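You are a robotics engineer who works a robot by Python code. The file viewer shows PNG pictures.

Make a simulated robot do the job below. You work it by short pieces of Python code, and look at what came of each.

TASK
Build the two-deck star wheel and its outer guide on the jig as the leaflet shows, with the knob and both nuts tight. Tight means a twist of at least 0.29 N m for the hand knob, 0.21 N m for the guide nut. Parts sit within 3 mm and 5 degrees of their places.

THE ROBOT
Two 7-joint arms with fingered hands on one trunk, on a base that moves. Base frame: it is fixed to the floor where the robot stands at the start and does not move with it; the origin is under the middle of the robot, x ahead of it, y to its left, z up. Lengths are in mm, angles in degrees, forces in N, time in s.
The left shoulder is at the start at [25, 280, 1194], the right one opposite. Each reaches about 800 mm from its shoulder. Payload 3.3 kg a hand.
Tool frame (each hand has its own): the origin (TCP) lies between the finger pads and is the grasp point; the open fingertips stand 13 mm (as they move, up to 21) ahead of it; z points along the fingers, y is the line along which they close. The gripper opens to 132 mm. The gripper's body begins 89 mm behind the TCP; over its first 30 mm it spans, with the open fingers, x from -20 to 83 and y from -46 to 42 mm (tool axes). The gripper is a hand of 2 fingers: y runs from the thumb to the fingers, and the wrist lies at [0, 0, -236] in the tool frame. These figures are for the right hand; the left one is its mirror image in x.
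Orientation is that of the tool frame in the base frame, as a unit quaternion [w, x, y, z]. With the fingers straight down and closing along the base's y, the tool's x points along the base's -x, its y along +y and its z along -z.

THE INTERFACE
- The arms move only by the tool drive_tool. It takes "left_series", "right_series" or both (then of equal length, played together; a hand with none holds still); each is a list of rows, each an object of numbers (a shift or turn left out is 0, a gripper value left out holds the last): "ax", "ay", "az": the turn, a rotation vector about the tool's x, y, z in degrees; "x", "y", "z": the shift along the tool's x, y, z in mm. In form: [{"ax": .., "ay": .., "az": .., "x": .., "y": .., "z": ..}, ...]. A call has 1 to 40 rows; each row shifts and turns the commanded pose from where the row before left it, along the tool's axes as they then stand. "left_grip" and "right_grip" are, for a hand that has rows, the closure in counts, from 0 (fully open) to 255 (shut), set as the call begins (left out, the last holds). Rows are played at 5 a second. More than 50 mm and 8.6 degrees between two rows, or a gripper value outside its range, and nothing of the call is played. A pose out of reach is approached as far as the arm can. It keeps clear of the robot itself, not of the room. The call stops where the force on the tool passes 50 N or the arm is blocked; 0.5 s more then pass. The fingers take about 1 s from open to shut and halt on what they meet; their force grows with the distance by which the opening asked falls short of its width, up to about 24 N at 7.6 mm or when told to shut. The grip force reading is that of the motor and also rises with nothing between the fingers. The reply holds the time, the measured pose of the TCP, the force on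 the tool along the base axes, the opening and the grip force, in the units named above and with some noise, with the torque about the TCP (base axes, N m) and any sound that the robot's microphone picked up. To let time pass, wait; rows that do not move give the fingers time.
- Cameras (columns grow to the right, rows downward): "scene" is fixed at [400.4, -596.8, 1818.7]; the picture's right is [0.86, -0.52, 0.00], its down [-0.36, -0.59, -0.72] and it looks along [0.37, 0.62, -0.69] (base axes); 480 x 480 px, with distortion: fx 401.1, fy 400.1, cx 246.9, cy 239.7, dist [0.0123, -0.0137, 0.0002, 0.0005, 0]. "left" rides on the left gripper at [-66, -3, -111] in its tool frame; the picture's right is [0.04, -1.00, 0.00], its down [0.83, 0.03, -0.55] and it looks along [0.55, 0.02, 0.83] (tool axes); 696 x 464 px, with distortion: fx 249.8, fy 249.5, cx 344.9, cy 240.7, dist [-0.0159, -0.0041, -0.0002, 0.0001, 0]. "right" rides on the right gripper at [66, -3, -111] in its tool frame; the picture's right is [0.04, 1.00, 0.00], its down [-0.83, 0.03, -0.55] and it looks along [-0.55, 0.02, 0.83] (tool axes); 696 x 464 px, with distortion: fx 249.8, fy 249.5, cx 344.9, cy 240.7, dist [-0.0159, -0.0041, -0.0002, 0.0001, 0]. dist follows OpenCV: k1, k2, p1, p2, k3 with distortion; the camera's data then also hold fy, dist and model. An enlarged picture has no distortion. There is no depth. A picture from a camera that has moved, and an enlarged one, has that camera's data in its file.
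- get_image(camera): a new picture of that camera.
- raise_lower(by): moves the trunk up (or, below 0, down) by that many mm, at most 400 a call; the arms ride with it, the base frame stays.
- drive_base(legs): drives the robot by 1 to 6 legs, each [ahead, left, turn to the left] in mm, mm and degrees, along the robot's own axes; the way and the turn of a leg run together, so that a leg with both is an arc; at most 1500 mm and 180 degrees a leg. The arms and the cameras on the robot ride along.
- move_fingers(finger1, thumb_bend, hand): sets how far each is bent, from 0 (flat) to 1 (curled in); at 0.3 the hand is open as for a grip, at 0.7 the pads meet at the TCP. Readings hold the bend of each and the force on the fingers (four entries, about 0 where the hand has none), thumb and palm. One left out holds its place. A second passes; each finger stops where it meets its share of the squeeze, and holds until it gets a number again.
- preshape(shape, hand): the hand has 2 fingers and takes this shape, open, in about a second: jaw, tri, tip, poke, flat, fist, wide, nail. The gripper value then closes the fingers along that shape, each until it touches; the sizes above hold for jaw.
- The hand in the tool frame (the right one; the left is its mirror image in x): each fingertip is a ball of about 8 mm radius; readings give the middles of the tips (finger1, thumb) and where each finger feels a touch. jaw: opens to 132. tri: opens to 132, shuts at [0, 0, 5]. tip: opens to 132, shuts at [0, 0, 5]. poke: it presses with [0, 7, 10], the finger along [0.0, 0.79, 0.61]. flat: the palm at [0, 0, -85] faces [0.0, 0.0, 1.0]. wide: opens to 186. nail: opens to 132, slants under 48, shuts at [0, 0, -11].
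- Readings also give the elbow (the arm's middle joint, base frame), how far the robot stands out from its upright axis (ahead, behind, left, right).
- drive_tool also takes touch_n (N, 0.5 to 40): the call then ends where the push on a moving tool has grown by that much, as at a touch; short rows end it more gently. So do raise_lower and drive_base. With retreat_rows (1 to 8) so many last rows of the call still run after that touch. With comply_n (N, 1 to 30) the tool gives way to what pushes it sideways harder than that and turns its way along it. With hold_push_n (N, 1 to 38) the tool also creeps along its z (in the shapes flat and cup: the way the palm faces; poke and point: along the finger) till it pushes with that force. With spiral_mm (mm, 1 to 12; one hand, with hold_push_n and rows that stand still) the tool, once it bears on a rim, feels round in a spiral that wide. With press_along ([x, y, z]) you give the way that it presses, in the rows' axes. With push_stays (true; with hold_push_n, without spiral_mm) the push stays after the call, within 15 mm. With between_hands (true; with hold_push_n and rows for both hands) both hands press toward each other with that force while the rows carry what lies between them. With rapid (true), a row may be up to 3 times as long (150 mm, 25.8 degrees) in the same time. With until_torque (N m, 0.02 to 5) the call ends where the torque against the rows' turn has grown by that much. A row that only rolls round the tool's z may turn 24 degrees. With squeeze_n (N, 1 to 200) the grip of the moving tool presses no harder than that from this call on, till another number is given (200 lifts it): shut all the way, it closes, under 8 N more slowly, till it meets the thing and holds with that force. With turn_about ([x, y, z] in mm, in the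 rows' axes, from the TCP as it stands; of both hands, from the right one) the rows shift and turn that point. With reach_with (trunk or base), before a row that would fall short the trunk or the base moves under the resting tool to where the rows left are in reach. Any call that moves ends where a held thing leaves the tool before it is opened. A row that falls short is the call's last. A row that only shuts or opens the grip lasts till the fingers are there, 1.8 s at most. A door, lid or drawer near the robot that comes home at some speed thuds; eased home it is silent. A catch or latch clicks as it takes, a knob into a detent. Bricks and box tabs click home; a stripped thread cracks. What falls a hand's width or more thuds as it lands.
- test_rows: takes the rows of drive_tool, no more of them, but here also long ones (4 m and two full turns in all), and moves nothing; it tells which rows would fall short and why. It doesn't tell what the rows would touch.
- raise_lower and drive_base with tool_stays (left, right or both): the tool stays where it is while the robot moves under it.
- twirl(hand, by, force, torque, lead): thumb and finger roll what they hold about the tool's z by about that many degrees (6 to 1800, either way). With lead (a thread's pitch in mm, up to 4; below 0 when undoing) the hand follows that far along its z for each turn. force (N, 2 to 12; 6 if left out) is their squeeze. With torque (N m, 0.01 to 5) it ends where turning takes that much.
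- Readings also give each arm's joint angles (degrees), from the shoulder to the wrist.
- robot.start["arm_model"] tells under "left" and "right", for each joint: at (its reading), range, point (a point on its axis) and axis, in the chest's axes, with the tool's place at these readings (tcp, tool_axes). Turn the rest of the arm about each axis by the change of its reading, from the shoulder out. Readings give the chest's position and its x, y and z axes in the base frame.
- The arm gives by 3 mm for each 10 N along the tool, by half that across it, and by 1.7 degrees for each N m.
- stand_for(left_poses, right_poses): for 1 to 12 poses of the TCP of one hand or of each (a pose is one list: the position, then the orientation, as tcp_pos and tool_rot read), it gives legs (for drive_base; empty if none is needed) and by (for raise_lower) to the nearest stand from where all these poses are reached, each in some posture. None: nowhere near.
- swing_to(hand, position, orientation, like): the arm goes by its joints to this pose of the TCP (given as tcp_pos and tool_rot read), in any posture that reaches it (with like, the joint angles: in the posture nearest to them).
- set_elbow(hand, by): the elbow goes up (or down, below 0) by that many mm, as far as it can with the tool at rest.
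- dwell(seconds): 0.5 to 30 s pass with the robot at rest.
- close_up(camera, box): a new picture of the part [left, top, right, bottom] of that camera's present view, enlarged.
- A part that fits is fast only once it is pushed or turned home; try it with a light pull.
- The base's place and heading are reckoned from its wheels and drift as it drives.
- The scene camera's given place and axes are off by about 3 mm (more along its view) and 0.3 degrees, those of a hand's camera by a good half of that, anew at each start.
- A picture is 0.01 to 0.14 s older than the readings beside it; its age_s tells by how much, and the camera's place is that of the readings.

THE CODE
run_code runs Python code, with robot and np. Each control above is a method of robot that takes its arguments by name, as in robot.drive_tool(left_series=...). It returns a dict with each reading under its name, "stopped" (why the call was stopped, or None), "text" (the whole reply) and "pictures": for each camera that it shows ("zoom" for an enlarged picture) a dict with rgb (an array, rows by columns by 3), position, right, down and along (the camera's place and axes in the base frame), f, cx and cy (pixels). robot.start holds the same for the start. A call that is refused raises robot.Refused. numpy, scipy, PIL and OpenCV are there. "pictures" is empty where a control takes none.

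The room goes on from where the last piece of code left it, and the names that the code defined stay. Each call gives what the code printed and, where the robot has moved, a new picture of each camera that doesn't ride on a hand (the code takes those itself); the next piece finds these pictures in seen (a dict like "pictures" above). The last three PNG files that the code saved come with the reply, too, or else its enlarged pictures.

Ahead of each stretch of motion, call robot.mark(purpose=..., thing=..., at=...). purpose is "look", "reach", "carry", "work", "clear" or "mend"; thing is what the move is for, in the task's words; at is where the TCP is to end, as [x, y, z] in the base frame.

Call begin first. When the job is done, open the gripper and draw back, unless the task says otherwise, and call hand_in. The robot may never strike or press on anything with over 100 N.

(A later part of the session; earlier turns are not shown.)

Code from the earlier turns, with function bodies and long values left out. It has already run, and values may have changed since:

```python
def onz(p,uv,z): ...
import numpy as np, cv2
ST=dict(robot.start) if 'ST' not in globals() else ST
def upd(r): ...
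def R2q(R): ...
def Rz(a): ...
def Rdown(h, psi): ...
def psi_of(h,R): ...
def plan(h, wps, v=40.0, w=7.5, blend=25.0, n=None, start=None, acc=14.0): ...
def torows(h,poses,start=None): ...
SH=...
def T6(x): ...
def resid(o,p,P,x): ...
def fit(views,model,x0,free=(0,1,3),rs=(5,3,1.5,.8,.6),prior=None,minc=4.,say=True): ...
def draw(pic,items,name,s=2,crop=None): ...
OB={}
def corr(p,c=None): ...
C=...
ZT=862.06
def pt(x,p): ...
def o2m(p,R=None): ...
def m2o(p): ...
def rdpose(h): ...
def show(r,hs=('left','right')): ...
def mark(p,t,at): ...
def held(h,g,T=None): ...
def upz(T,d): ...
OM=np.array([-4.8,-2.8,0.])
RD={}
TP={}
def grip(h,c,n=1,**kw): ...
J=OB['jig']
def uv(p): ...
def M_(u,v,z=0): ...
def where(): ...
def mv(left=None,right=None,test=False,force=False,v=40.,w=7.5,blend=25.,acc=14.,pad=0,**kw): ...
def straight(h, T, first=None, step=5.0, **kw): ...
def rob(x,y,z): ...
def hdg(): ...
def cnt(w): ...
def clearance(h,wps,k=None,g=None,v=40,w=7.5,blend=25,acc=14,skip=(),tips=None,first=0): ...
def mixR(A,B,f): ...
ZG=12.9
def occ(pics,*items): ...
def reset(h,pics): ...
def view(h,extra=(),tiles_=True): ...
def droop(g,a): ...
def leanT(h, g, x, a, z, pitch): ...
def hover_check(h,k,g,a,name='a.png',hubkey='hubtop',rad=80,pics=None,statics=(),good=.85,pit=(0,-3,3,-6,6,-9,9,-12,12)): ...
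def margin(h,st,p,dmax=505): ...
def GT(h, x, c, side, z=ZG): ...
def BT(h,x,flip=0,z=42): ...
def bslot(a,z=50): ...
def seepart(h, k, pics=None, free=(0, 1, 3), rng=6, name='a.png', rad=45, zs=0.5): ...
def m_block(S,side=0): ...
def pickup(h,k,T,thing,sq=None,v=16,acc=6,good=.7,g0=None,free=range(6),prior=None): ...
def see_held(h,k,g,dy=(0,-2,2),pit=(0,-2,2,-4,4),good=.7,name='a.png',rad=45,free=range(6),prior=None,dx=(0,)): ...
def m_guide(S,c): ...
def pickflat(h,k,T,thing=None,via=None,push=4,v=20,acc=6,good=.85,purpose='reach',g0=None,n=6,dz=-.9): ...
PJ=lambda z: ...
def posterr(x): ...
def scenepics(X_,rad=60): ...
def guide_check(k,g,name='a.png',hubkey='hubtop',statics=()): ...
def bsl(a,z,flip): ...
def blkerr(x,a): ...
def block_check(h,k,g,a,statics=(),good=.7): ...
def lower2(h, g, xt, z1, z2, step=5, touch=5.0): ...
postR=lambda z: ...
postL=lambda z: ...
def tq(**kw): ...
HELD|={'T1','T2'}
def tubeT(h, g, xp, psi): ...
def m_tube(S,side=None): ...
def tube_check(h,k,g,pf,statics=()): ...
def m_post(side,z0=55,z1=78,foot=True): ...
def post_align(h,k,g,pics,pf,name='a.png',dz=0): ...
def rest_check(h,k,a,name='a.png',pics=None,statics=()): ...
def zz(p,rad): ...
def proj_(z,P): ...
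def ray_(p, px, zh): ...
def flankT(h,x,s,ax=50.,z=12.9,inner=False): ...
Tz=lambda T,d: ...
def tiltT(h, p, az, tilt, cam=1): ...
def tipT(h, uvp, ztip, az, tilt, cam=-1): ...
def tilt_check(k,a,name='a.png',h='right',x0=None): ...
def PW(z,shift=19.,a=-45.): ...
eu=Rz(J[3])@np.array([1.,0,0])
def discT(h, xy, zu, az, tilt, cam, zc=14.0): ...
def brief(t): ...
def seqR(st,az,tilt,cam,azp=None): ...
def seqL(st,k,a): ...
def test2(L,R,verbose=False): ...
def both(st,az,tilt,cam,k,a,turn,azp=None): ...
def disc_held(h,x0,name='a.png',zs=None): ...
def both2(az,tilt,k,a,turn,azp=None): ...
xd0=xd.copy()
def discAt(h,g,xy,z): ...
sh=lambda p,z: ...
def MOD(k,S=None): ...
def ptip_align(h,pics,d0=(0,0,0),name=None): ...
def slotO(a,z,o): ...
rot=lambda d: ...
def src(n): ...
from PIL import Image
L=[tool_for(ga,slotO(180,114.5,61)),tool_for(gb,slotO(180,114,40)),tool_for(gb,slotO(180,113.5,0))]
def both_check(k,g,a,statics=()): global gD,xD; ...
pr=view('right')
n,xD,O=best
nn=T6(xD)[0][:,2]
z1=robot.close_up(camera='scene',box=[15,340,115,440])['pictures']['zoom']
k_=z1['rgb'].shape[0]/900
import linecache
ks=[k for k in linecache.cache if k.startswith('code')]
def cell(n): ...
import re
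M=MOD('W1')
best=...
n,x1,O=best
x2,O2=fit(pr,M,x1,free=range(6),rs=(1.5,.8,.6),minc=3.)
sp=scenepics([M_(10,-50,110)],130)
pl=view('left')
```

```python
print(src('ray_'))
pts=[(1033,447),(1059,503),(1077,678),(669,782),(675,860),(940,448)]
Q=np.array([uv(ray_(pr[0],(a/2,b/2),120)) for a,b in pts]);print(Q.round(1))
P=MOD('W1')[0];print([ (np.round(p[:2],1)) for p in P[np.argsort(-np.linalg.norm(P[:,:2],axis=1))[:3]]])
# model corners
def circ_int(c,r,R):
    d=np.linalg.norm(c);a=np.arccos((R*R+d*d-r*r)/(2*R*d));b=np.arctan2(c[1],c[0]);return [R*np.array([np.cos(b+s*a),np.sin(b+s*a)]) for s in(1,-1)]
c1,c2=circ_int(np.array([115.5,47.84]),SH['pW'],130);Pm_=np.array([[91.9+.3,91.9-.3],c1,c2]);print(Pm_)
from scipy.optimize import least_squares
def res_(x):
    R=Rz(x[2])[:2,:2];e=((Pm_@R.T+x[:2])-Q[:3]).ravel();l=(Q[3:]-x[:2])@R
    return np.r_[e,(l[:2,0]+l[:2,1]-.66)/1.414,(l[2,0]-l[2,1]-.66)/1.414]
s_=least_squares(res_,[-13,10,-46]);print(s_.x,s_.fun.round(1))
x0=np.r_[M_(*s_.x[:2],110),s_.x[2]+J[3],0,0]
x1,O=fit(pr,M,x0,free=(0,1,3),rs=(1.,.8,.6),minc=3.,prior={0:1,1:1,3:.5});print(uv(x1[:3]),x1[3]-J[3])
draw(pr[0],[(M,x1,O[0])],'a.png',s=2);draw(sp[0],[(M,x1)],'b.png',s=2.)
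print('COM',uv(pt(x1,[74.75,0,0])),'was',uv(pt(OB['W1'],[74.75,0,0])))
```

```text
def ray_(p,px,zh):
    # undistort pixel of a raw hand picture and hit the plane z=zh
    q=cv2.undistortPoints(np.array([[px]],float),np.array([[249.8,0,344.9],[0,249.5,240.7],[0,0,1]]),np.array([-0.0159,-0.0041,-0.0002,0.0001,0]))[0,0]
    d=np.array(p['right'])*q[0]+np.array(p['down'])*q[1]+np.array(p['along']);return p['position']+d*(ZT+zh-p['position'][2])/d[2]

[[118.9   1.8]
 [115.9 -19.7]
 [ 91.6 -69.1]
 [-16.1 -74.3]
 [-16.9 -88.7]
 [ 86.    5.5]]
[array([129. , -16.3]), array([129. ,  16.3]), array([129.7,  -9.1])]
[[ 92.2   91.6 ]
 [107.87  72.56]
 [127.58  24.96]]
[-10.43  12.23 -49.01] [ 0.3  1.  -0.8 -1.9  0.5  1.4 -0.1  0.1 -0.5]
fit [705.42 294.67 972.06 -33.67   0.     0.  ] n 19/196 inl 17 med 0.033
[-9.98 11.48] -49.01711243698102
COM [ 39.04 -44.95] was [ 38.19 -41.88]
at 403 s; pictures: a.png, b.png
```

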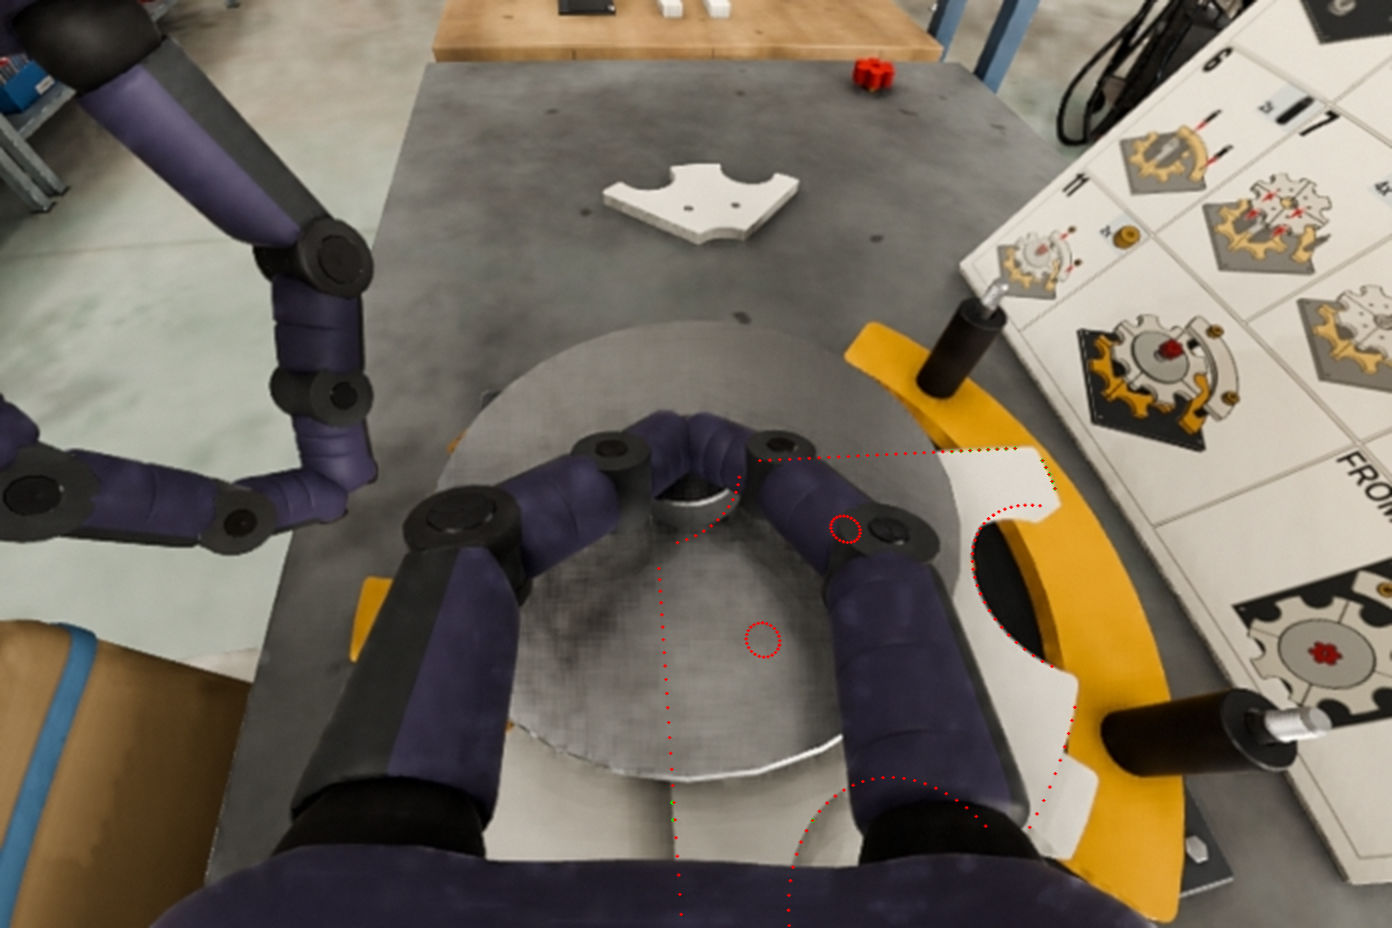

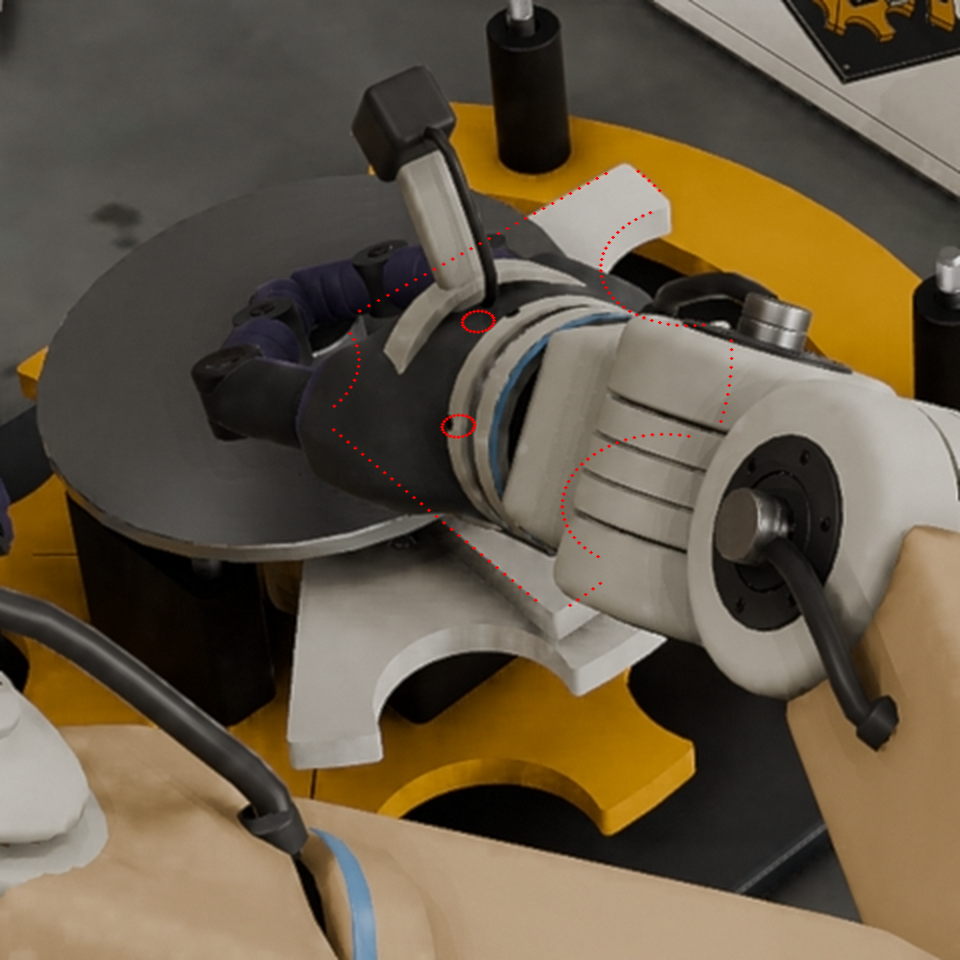

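```python
OB['W1']=x1.copy()
pts=np.array([[76.41,678.54],[100.56,717.49],[69.09,623.59],[75.25,600.39]])
Pm_=np.array([[127.58,24.96],[127.58,-24.96],[107.87,72.56],[92.2,91.6]])
s_=least_squares(lambda x:((Pm_@Rz(x[2])[:2,:2].T+x[:2])-pts).ravel(),[197,630,148]);print(s_.x,s_.fun.round(1))
xF=np.array([s_.x[0],s_.x[1],0,s_.x[2],0,0.])
print('scene corr',C['s0'] if 's0' in C else None)
print('COM uv',uv(pt(xF,[74.75,0,0])))
T=flankT('left',xF,-1,ax=44,z=ZG);print(T[0],psi_of('left',T[1]))
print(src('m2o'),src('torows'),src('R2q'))
po=m2o(T[0]);Ro=Rz(-OM[2])@T[1]
for dz in(0,):
    r_=robot.stand_for(left_poses=[list(po)+list(R2q(Ro)),list(po+[0,0,60])+list(R2q(Ro))]);print(r_['text'])
print('disc was at',uv(xd0[:3]))
```

```text
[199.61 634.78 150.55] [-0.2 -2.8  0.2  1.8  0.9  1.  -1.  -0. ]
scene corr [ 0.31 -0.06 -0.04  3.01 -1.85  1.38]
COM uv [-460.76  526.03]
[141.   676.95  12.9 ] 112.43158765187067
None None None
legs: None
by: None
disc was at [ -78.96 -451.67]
at 403 s; pictures: scene
```

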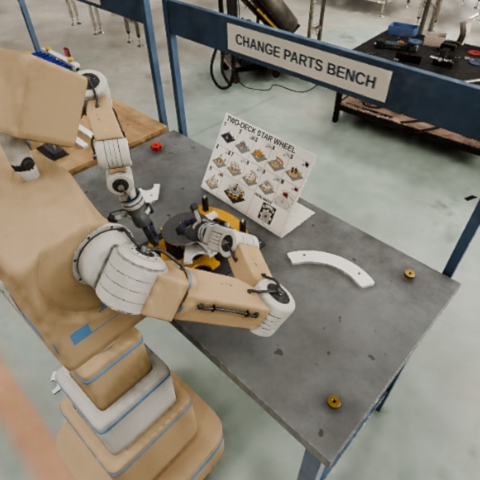

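```python
x_,y_,h_=ST['robot x, y, heading']
def rp(x,y,z):return np.array([x_,y_,0])+Rz(h_)@np.array([x,y,z],float)
def sf(h,p,R):
    r_=robot.stand_for(**{h+'_poses':[list(p)+list(R2q(R))]});return r_['text'].replace('\n','; ')
for z in(400,250,150,100,60,30,13):
    print(z,sf('left',rp(350,330,z),Rdown('left',h_+95)))
print(robot.start['arm_model']['left'])
```

```text
400 legs: []; by: -400.0
250 legs: []; by: -500.0
150 legs: []; by: -500.0
100 legs: [[-150.0, 225.0, 0.0], [0.0, 0.0, -60.0]]; by: -500.0
60 legs: [[-75.0, 375.0, 0.0], [0.0, 0.0, -90.0]]; by: -500.0
30 legs: None; by: None
13 legs: None; by: None
{'at': [127.42, 9.05, -108.22, 91.58, -77.16, 34.91, -99.23], 'range': [[-66.0, 170.0], [-23.0, 147.0], [-147.0, 147.0], [2.0, 144.0], [-84.0, 84.0], [-115.0, 115.0], [-172.0, 172.0]], 'point': [[15.3, 214.4, 0.8], [15.3, 280.5, 0.8], [83.6, 294.2, 53.5], [251.8, 299.8, 172.0], [331.1, 116.9, 154.8], [373.0, 123.4, 98.1], [374.8, 123.4, 43.1]], 'axis': [[0.0, -1.0, 0.0002], [-0.6108, 0.0002, 0.7918], [-0.7819, -0.1574, -0.6031], [0.5412, 0.3087, -0.7822], [-0.7902, -0.1315, -0.5986], [-0.1601, 0.9871, -0.0054], [-0.0329, 0.0002, 0.9995]], 'slides': [False, False, False, False, False, False, False], 'tcp': [380.8, 123.4, -138.1], 'tool_axes': [[-0.9995, 0.0002, -0.0329], [0.0002, 1.0, -0.0002], [0.0329, -0.0002, -0.9995]]}
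at 403 s; pictures: scene
```

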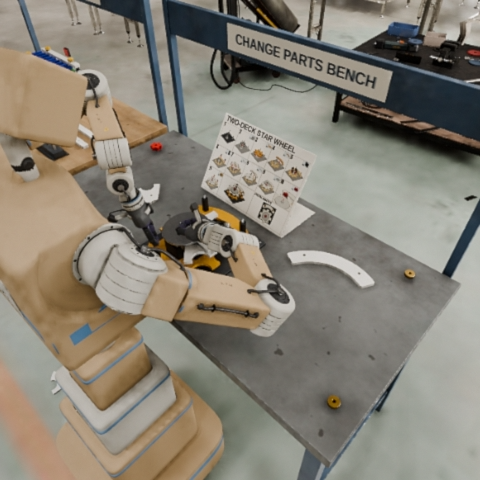

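```python
TP['left']=rdpose('left')
def tl_(ps):
    r_=robot.test_rows(left_series=torows('left',ps,start=TP['left']));return ' | '.join(l for l in r_['text'].split('\n') if 'fingertips' not in l)
for x,y in[(0,430),(100,420),(200,400),(280,330),(50,480),(-80,450)]:
    p=rob(x,y,13-ZT);print((x,y),tl_([(p,Rdown('left',hdg()+140))]))
for z in(50,40,30,20,13):print(z,sf('left',rp(45,425,z),Rdown('left',h_+140)))
```

```text
(0, 430) left hand would fall short: row 1 (row 1: the arm is stretched; short by 567.0 mm and 8.0 degrees; the last pose is in reach with the trunk moved by -550.0 mm; with reach_with the robot looks for a place from which the rows are in reach)
(100, 420) left hand would fall short: row 1 (row 1: joint 3 at its end (1 is at the shoulder); short by 567.0 mm and 9.0 degrees; the last pose is in reach with the trunk moved by -550.0 mm; with reach_with the robot looks for a place from which the rows are in reach)
(200, 400) left hand would fall short: row 1 (row 1: the arm is stretched; short by 577.0 mm and 9.0 degrees; the last pose is in reach with the trunk moved by -550.0 mm; with reach_with the robot looks for a place from which the rows are in reach)
(280, 330) left hand would fall short: row 1 (row 1: the arm is stretched; short by 586.0 mm and 9.0 degrees; the last pose is in reach with the trunk moved by -550.0 mm; with reach_with the robot looks for a place from which the rows are in reach)
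(50, 480) left hand would fall short: row 1 (row 1: the arm is stretched; short by 576.0 mm and 8.0 degrees; the last pose is in reach with the trunk moved by -550.0 mm; with reach_with the robot looks for a place from which the rows are in reach)
(-80, 450) left hand would fall short: row 1 (row 1: the arm is stretched; short by 575.0 mm and 9.0 degrees; the last pose is in reach with the trunk moved by -550.0 mm; with reach_with the robot looks for a place from which the rows are in reach)
50 legs: [[-75.0, 75.0, 0.0]]; by: -500.0
40 legs: [[-150.0, 150.0, 0.0], [0.0, 0.0, -15.0]]; by: -500.0
30 legs: None; by: None
20 legs: None; by: None
13 legs: None; by: None
at 403 s; pictures: scene
```

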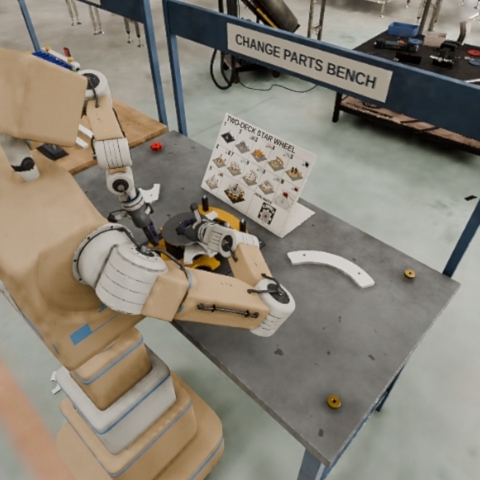

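```python
TP['left']=rdpose('left');pr=view('right');reset('right',pr);ptip_align('right',pr,(0,-1.7,-1.3))
p0=TP['left'];RF=Rdown('left',hdg()+96)
wl=[(p0[0]-eu*12+[0,0,25],p0[1]),(rob(262,220,160),mixR(p0[1],RF,.55)),(rob(245,390,120),RF)]
azD,tlD=-100,66;fw=Rz(J[3]+azD+180)@np.array([1.,0,0])
D0=discT('right',OB['posts'][:3]+fw*1.5,120,azD,tlD,1,zc=12.)
print([(TP['right'][0]+TP['right'][1]@np.array(t)-M_(0,0,0)).round(1) for t in ST['right_fingertips']],(D0[0]+D0[1]@[0,0,5]-M_(0,0,0)).round(1))
wr=[upz(D0,15.5)]
print(tq(left=wl,right=wr,v=36,acc=10))
print(clearance('left',wl,tips=[[0,30,5],[0,-30,5]],first=3))
```

```text
post tips inl 40 shift [-0.04  1.73  1.28]
[array([  5.3,   2.4, 145.8]), array([ -9.5,   0.5, 145.2])] [ -0.2   1.3 132. ]
(True, '14 rows; every row is in reach')
clearance {'fingers': (13.4, 'disc', 3)}
13.4
at 403 s; pictures: scene, 4792_zoom.png, 4793_zoom.png, 4794_zoom.png
```

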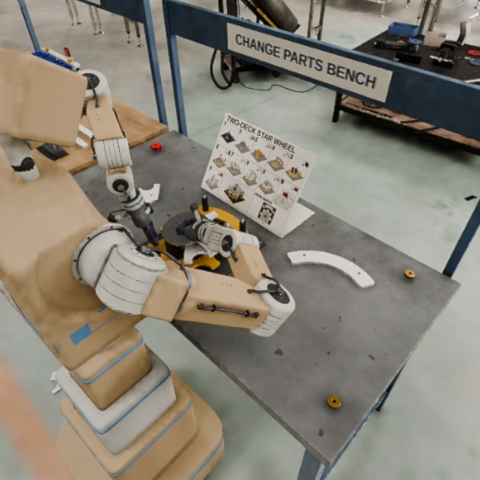

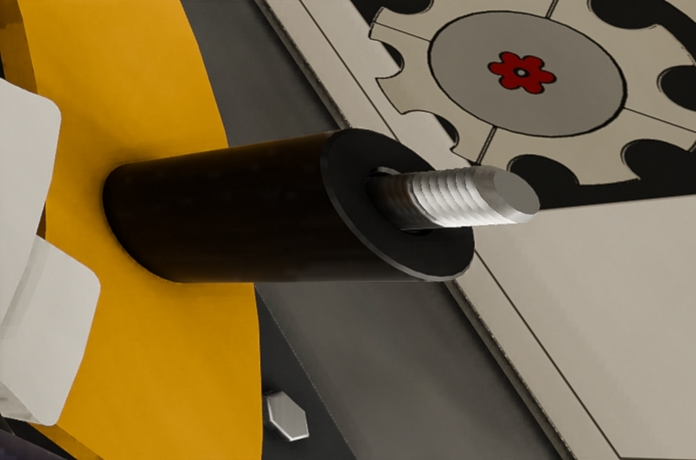

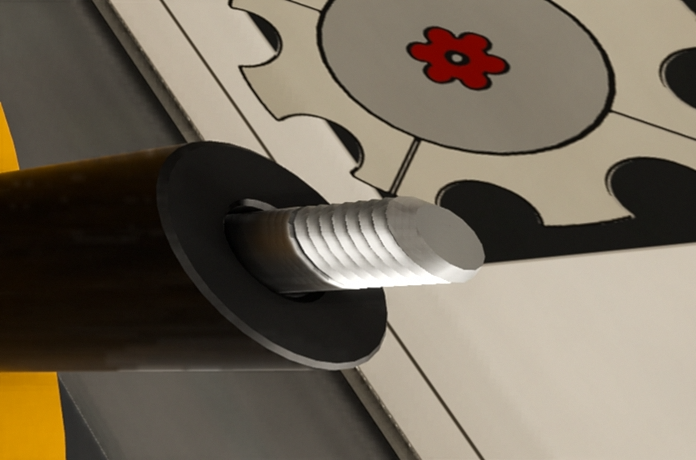

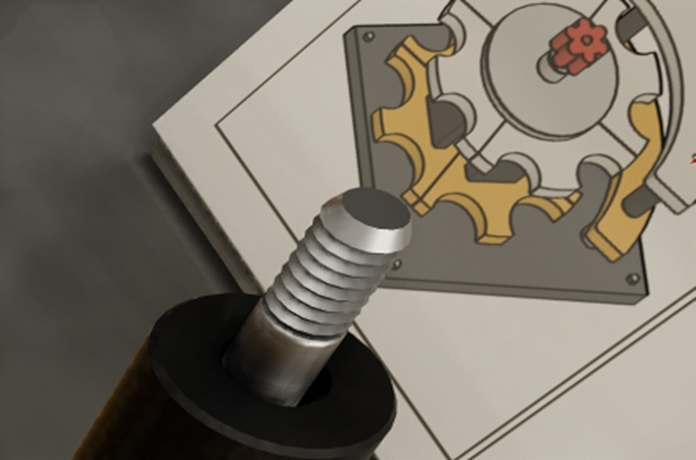

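```python
def play(L=None,R=None,**kw):
    # explicit pose lists for one or both hands
    a={}
    for h,P in(('left',L),('right',R)):
        if P is not None:a[h+'_series']=torows(h,P,start=TP[h])
    t=robot.test_rows(**a)['text']
    if 'short' in t:raise RuntimeError(t)
    r=upd(robot.drive_tool(**a,**kw));soft=r['stopped'] or any(k in kw for k in('hold_push_n','comply_n','touch_n'))
    for h,P in(('left',L),('right',R)):
        if P is not None:TP[h]=rdpose(h) if soft else P[-1]
    show(r);return r
PL=plan('left',wl,36,7.5,25,acc=10,start=TP['left']);n=len(PL)
PR=[upz(TP['right'],3)]+[upz(D0,16.5)]*4+[upz(D0,16.5-8.5*(i+1)/(n-5)) for i in range(n-5)]
mark('mend','disc',D0[0])
r=play(PL,PR,left_grip=cnt(108),right_grip=cnt(50))
def disc_free(h,z0=120,name='a.png'):
    pr=view(h);reset(h,pr);d=ptip_align(h,pr,(0,-1.7,-1.3)) if h=='right' else None
    occ(pr);M=MOD('disc');best=None
    for z in(z0-1.5,z0,z0+1.5):
      for a,b in[(0,0),(-4,-3),(-6,-4),(2,2),(-2,2),(2,-2)]:
        x,O=fit(pr,M,np.array([718,286.1,ZT+z,0,a,b]),free=(0,1,2,4,5),rs=(2.5,1.5,1,.6),say=False,prior={0:.6,1:.6});n=(np.abs(resid(O[0],corr(pr[0]),M[0],x))<.2).sum()
        if best is None or n>best[0]:best=(n,x,O[0])
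    n,x,O=best;print('disc',x,n,'under %.1f'%(x[2]-ZT));draw(pr[0],[(M,x,O),(MOD('W1'),OB['W1'])],name,s=2)
    R_,t_=T6(x);print('tips',[(R_.T@(TP[h][0]+TP[h][1]@np.array(t)-t_)).round(1) for t in ST[h+'_fingertips']]);return x,pr
xD,pr=disc_free('right')
```

```text
t 406.7 stopped: None
left [481.96 575.07 983.4 ] psi 113.1 F [-0.7, 0.0, 0.9] T [0.01, 0.03, 0.0] w 107.3 gf 0.0 tips [[-0.3, 61.8, 4.7], [-0.2, -63.6, 4.9]] ff [0.1, 0.0] q [118, 71, -131, 136, -73, -5, -22]
right [717.5  283.03 999.7 ] psi 95.4 F [-0.5, -0.1, 0.0] T [-0.04, -0.03, -0.05] w 50.5 gf 0.0 tips [[0.0, 32.9, 4.6], [-0.1, -32.6, 3.9]] ff [0.0, 0.0] q [48, 30, -73, 100, -27, -4, 141]
  > left joints allow a turn about the tool's z of: [150.0, -190.0]
  > right joints allow a turn about the tool's z of: [50.0, -340.0]
  > stops so far: 1, the hardest at 53 N
post tips inl 34 shift [1.57 2.06 1.68]
disc [719.39 285.9  982.54   0.    -4.9   -3.22] 92 under 120.5
tips [array([33. ,  4.7, 14.9]), array([-31.9,  -2. ,  20.2])]
at 407 s; pictures: scene, a.png
```

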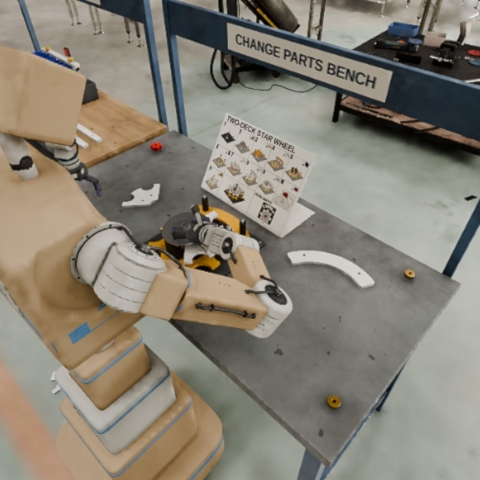

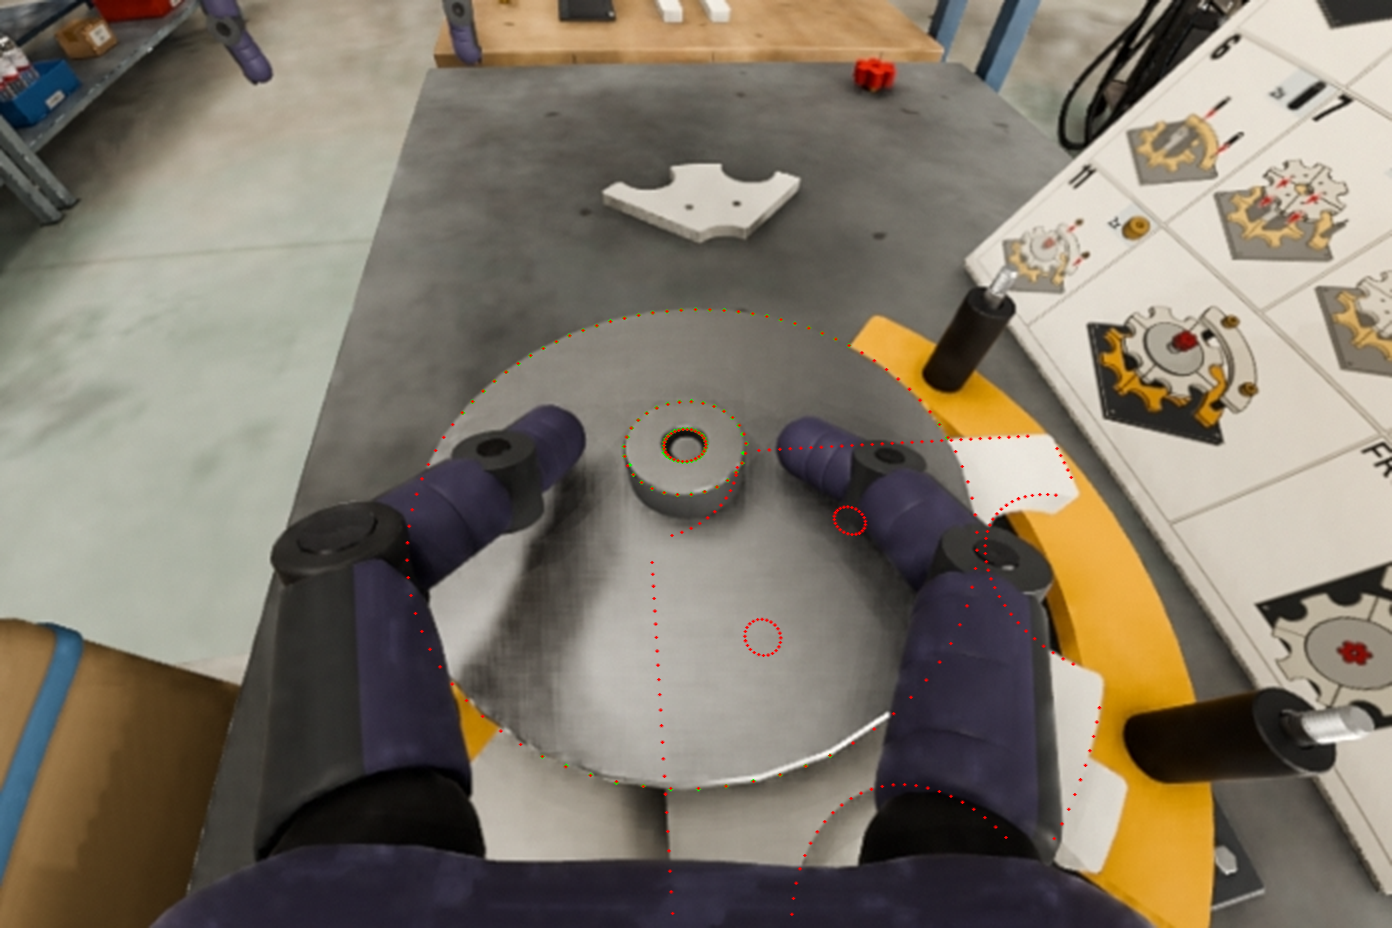

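```python
h='right'
r=straight(h,upz(TP[h],-7),step=1.75,touch_n=3.)
xD,pr=disc_free('right',name='b.png')
dn=(TP[h][1].T@np.array([0,0,-1.])).round(3).tolist()
```

```text
t 408.2 stopped: stopped in row 4 (right hand): the force on the tool changed by as much as was asked; the commanded pose now lies on the row's line, as far along as the tool got
right [716.2  282.85 996.9 ] psi 95.7 F [0.0, -0.7, 1.6] T [0.0, -0.05, -0.01] w 49.8 gf 0.0 tips [[0.0, 32.9, 4.6], [-0.1, -32.6, 3.9]] ff [1.9, 0.3] q [47, 30, -73, 100, -27, -3, 140]
  > right_touch: [[-5.5, 34.2, 15.5], -]
  > right joints allow a turn about the tool's z of: [60.0, -340.0]
  > stops so far: 1, the hardest at 53 N
  > stopped in row 4 (right hand): the force on the tool changed by as much as was asked; the commanded pose now lies on the row's line, as far along as the tool got
post tips inl 30 shift [2.67 1.64 1.56]
disc [718.98 285.99 982.71   0.    -0.19  -0.16] 93 under 120.6
tips [array([31.7,  4.9, 14.2]), array([-33.4,  -1.6,  14.3])]
at 408 s; pictures: scene, b.png
```

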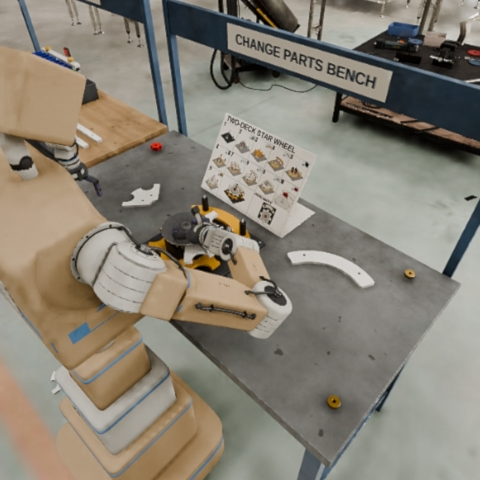

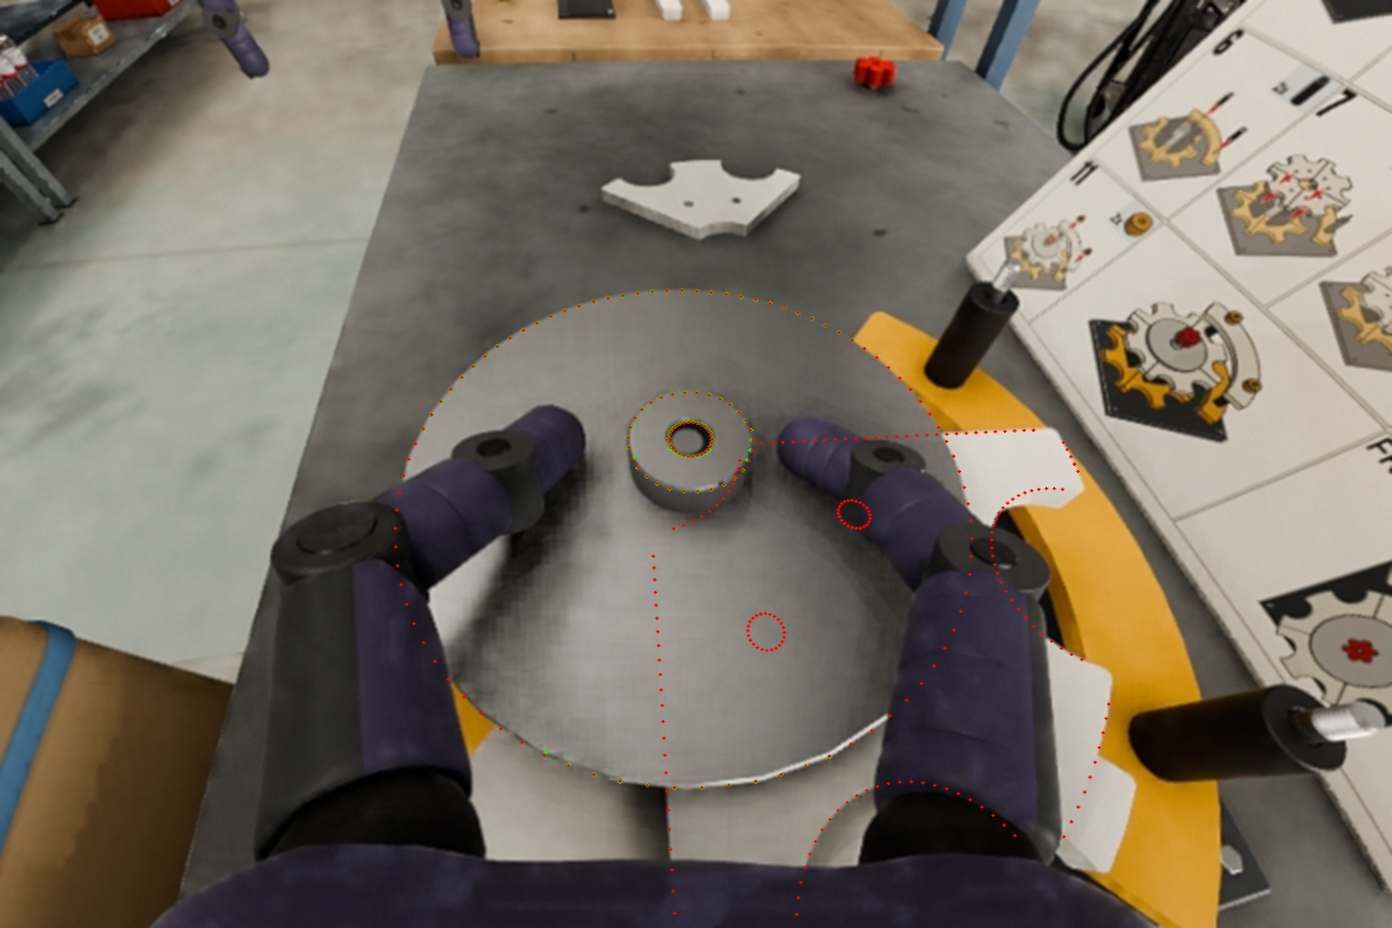

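```python
r=grip(h,255,n=6,hold_push_n=4,press_along=dn)
if ST[h+'_grip_force']<21:r=grip(h,255)
x0=xD.copy();x0[:3]-=[2.3,1.7,1.6]
x,gD,pr=disc_held(h,x0,name='a.png');ptip_align(h,pr,(-2,-1.7,-1.6));xD=held(h,gD);print(xD,xD[2]-ZT)
```

```text
t 409.9 stopped: None
right [716.72 283.94 995.2 ] psi 95.6 F [-0.7, 2.7, 2.4] T [0.04, -0.04, 0.03] w 28.8 gf 23.7 tips [[0.4, 21.8, 4.1], [-0.7, -19.4, 4.0]] ff [23.8, 21.8] q [47, 30, -73, 99, -27, -3, 140]
  > left_mean force: [0.14, 0.23, -0.06]
  > right_mean force: [0.45, 0.42, 3.38]
  > right_touch: [[-1.6, 18.5, 3.4], [-0.7, -14.6, 3.0]]
  > right joints allow a turn about the tool's z of: [60.0, -340.0]
  > stops so far: 1, the hardest at 53 N
disc [717.05 283.76 979.8    0.    -0.59  -0.3 ] inl 87 under 117.7 tips [array([21.1,  5.5, 14.1]), array([-19.9,   1.3,  13.4])]
post tips inl 31 shift [2.11 1.71 3.08]
[719.16 285.47 982.88   0.    -0.59  -0.3 ] 120.81671150679745
at 410 s; pictures: scene, a.png
```

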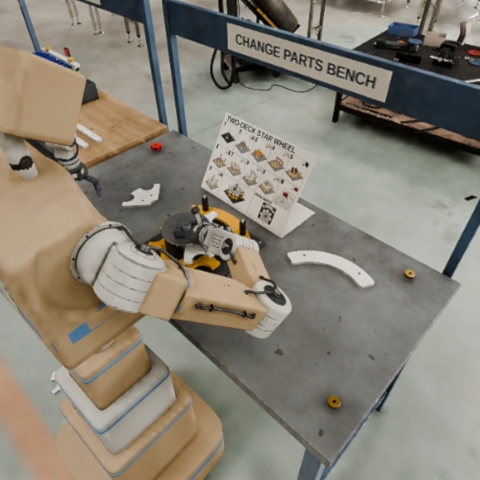

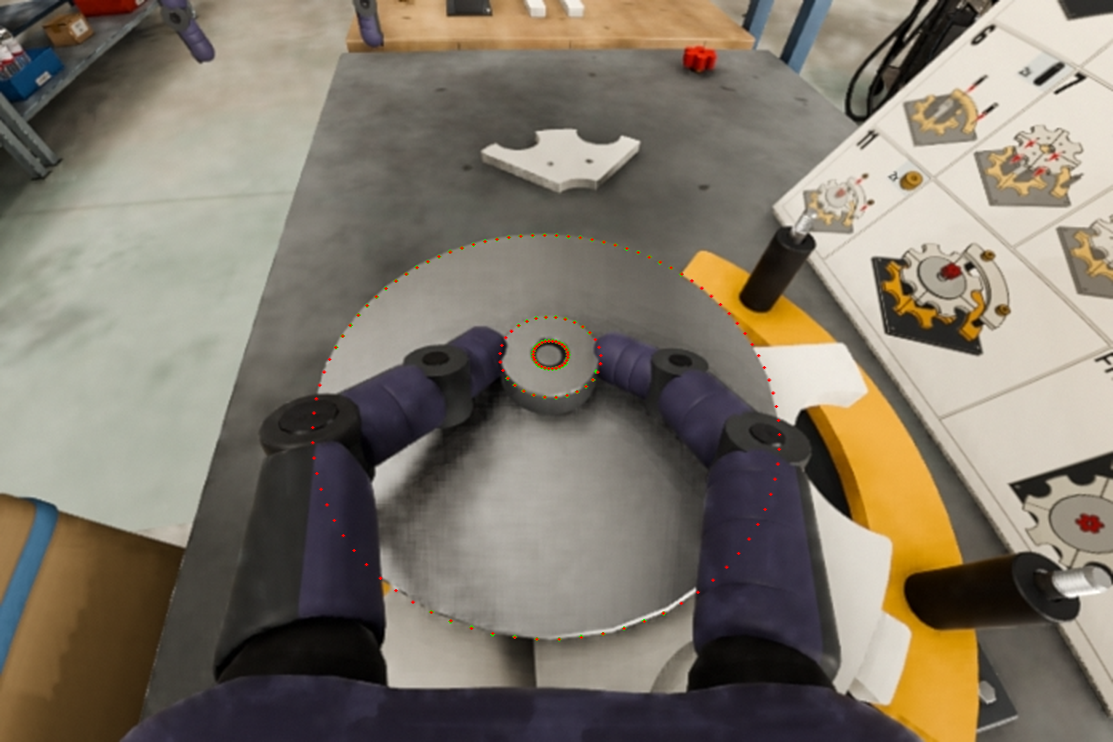

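```python
HELD.add('disc');g0_=gD;R0_=TP[h][1]
def shD(p,z):
    x=held('right',gD);return (TP['right'][0]+np.r_[M_(p[0],p[1])[:2]-x[:2],ZT+z-x[2]],R0_)
print(tq(right=[shD((0,0),144),shD((-10,-130),148),shD((-35,-240),110),shD((-40,-252),10),shD((-40,-252),0)],v=26,acc=5))
mark('mend','disc',shD((-40,-252),0)[0])
r=mv(right=[upz(TP[h],23)],v=7,acc=3)
x,gD,pr=disc_held(h,held(h,gD),name='a.png');print(gD[1]-g0_[1])
```

```text
(True, '20 rows; every row is in reach')
6 rows t 411.8 stopped: stopped in row 6 (right hand): the held thing left the tool; the commanded pose is now the measured one
right [ 717.1   282.84 1016.8 ] psi 95.2 F [0.3, 0.5, -0.2] T [-0.02, 0.0, 0.05] w 3.9 gf 0.0 tips [[0.3, 9.7, 6.0], [0.5, -10.3, 4.2]] ff [0.0, 0.0] q [49, 31, -71, 103, -29, -5, 144]
  > right joints allow a turn about the tool's z of: [40.0, -340.0]
  > stops so far: 1, the hardest at 53 N
  > stopped in row 6 (right hand): the held thing left the tool; the commanded pose is now the measured one
disc [718.59 286.92 999.44   0.     2.39   7.05] inl 14 under 137.4 tips [array([ 7.7,  3.4, 15.4]), array([-12.1,   0.1,  15.9])]
[0.04 0.86 5.03]
at 413 s; pictures: scene, a.png
```

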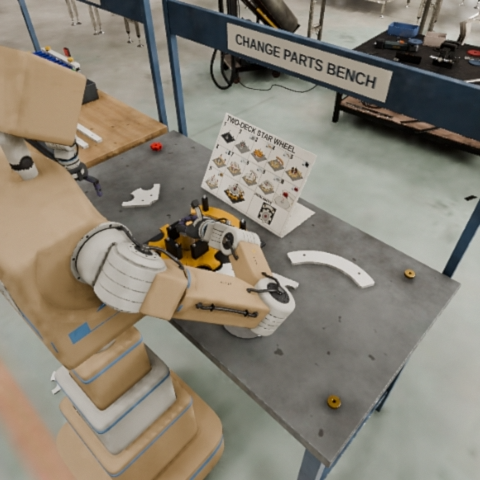

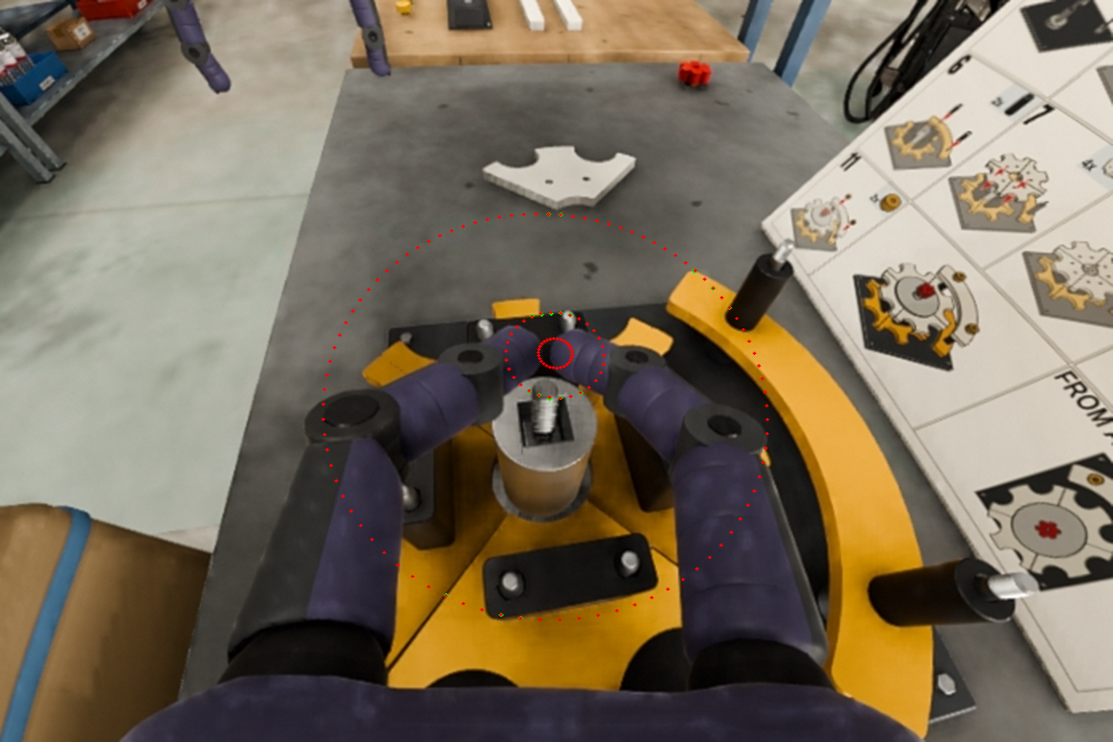

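```python
HELD.clear();print(r['text'])
z1=robot.close_up(camera='scene',box=[180,210,320,350])['pictures']['zoom'];Image.fromarray(z1['rgb']).resize((1000,1000)).save('a.png')
pr=view('right');Image.fromarray(pr[0]['rgb']).resize((1392,928)).save('b.png')
pl=view('left');Image.fromarray(pl[0]['rgb']).resize((1392,928)).save('c.png')
```

```text
t: 411.8
left_tcp_pos: [478.5, 575.6, 983.3]
left_tool_rot: [-0.001, 0.839, -0.544, 0.002]
left_force: [0.7, -0.6, 0.5]
left_torque: [0.01, 0.0, 0.02]
left_gripper_width: 107.3
left_grip_force: 0.0
left_shape: jaw
left_bend: [0.37, 0.38]
left_finger forces: [0.0, 0.1, 0.0, 0.1, 0.0, 0.0]
left_fingertips: [[-0.3, 61.8, 4.7], [-0.2, -63.6, 4.9]]
left_joint angles: [117.5, 71.0, -131.0, 136.2, -73.2, -4.9, -22.1]
left_elbow: [325.3, 691.2, 1350.5]
right_tcp_pos: [718.8, 287.5, 1016.8]
right_tool_rot: [-0.405, 0.56, 0.624, 0.364]
right_force: [0.3, 0.5, -0.2]
right_torque: [-0.02, 0.0, 0.05]
right_gripper_width: 3.9
right_grip_force: 0.0
right_shape: jaw
right_bend: [0.69, 0.69]
right_finger forces: [0.0, 0.0, 0.1, 0.0, 0.0, 0.0]
right_fingertips: [[0.3, 9.7, 6.0], [0.5, -10.3, 4.2]]
right_joint angles: [48.9, 30.6, -71.2, 102.7, -29.3, -4.9, 143.5]
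right_elbow: [705.9, -188.6, 1148.9]
right joints allow a turn about the tool's z of: [40.0, -340.0]
trunk travel left (down, up): [-596.0, 165.0]
robot x, y, heading: [366.9, 129.6, 17.8]
stands out: [430.0, 300.0, 619.0, 471.0]
chest position: [370.4, 132.2, 1313.7]
chest axes: [[0.9534, 0.3015, -0.0082], [-0.3016, 0.9534, -0.0011], [0.0075, 0.0036, 1.0]]
stops so far: 1, the hardest at 53 N
stopped in row 6 (right hand): the held thing left the tool; the commanded pose is now the measured one
at 413 s; pictures: a.png, b.png, c.png
```

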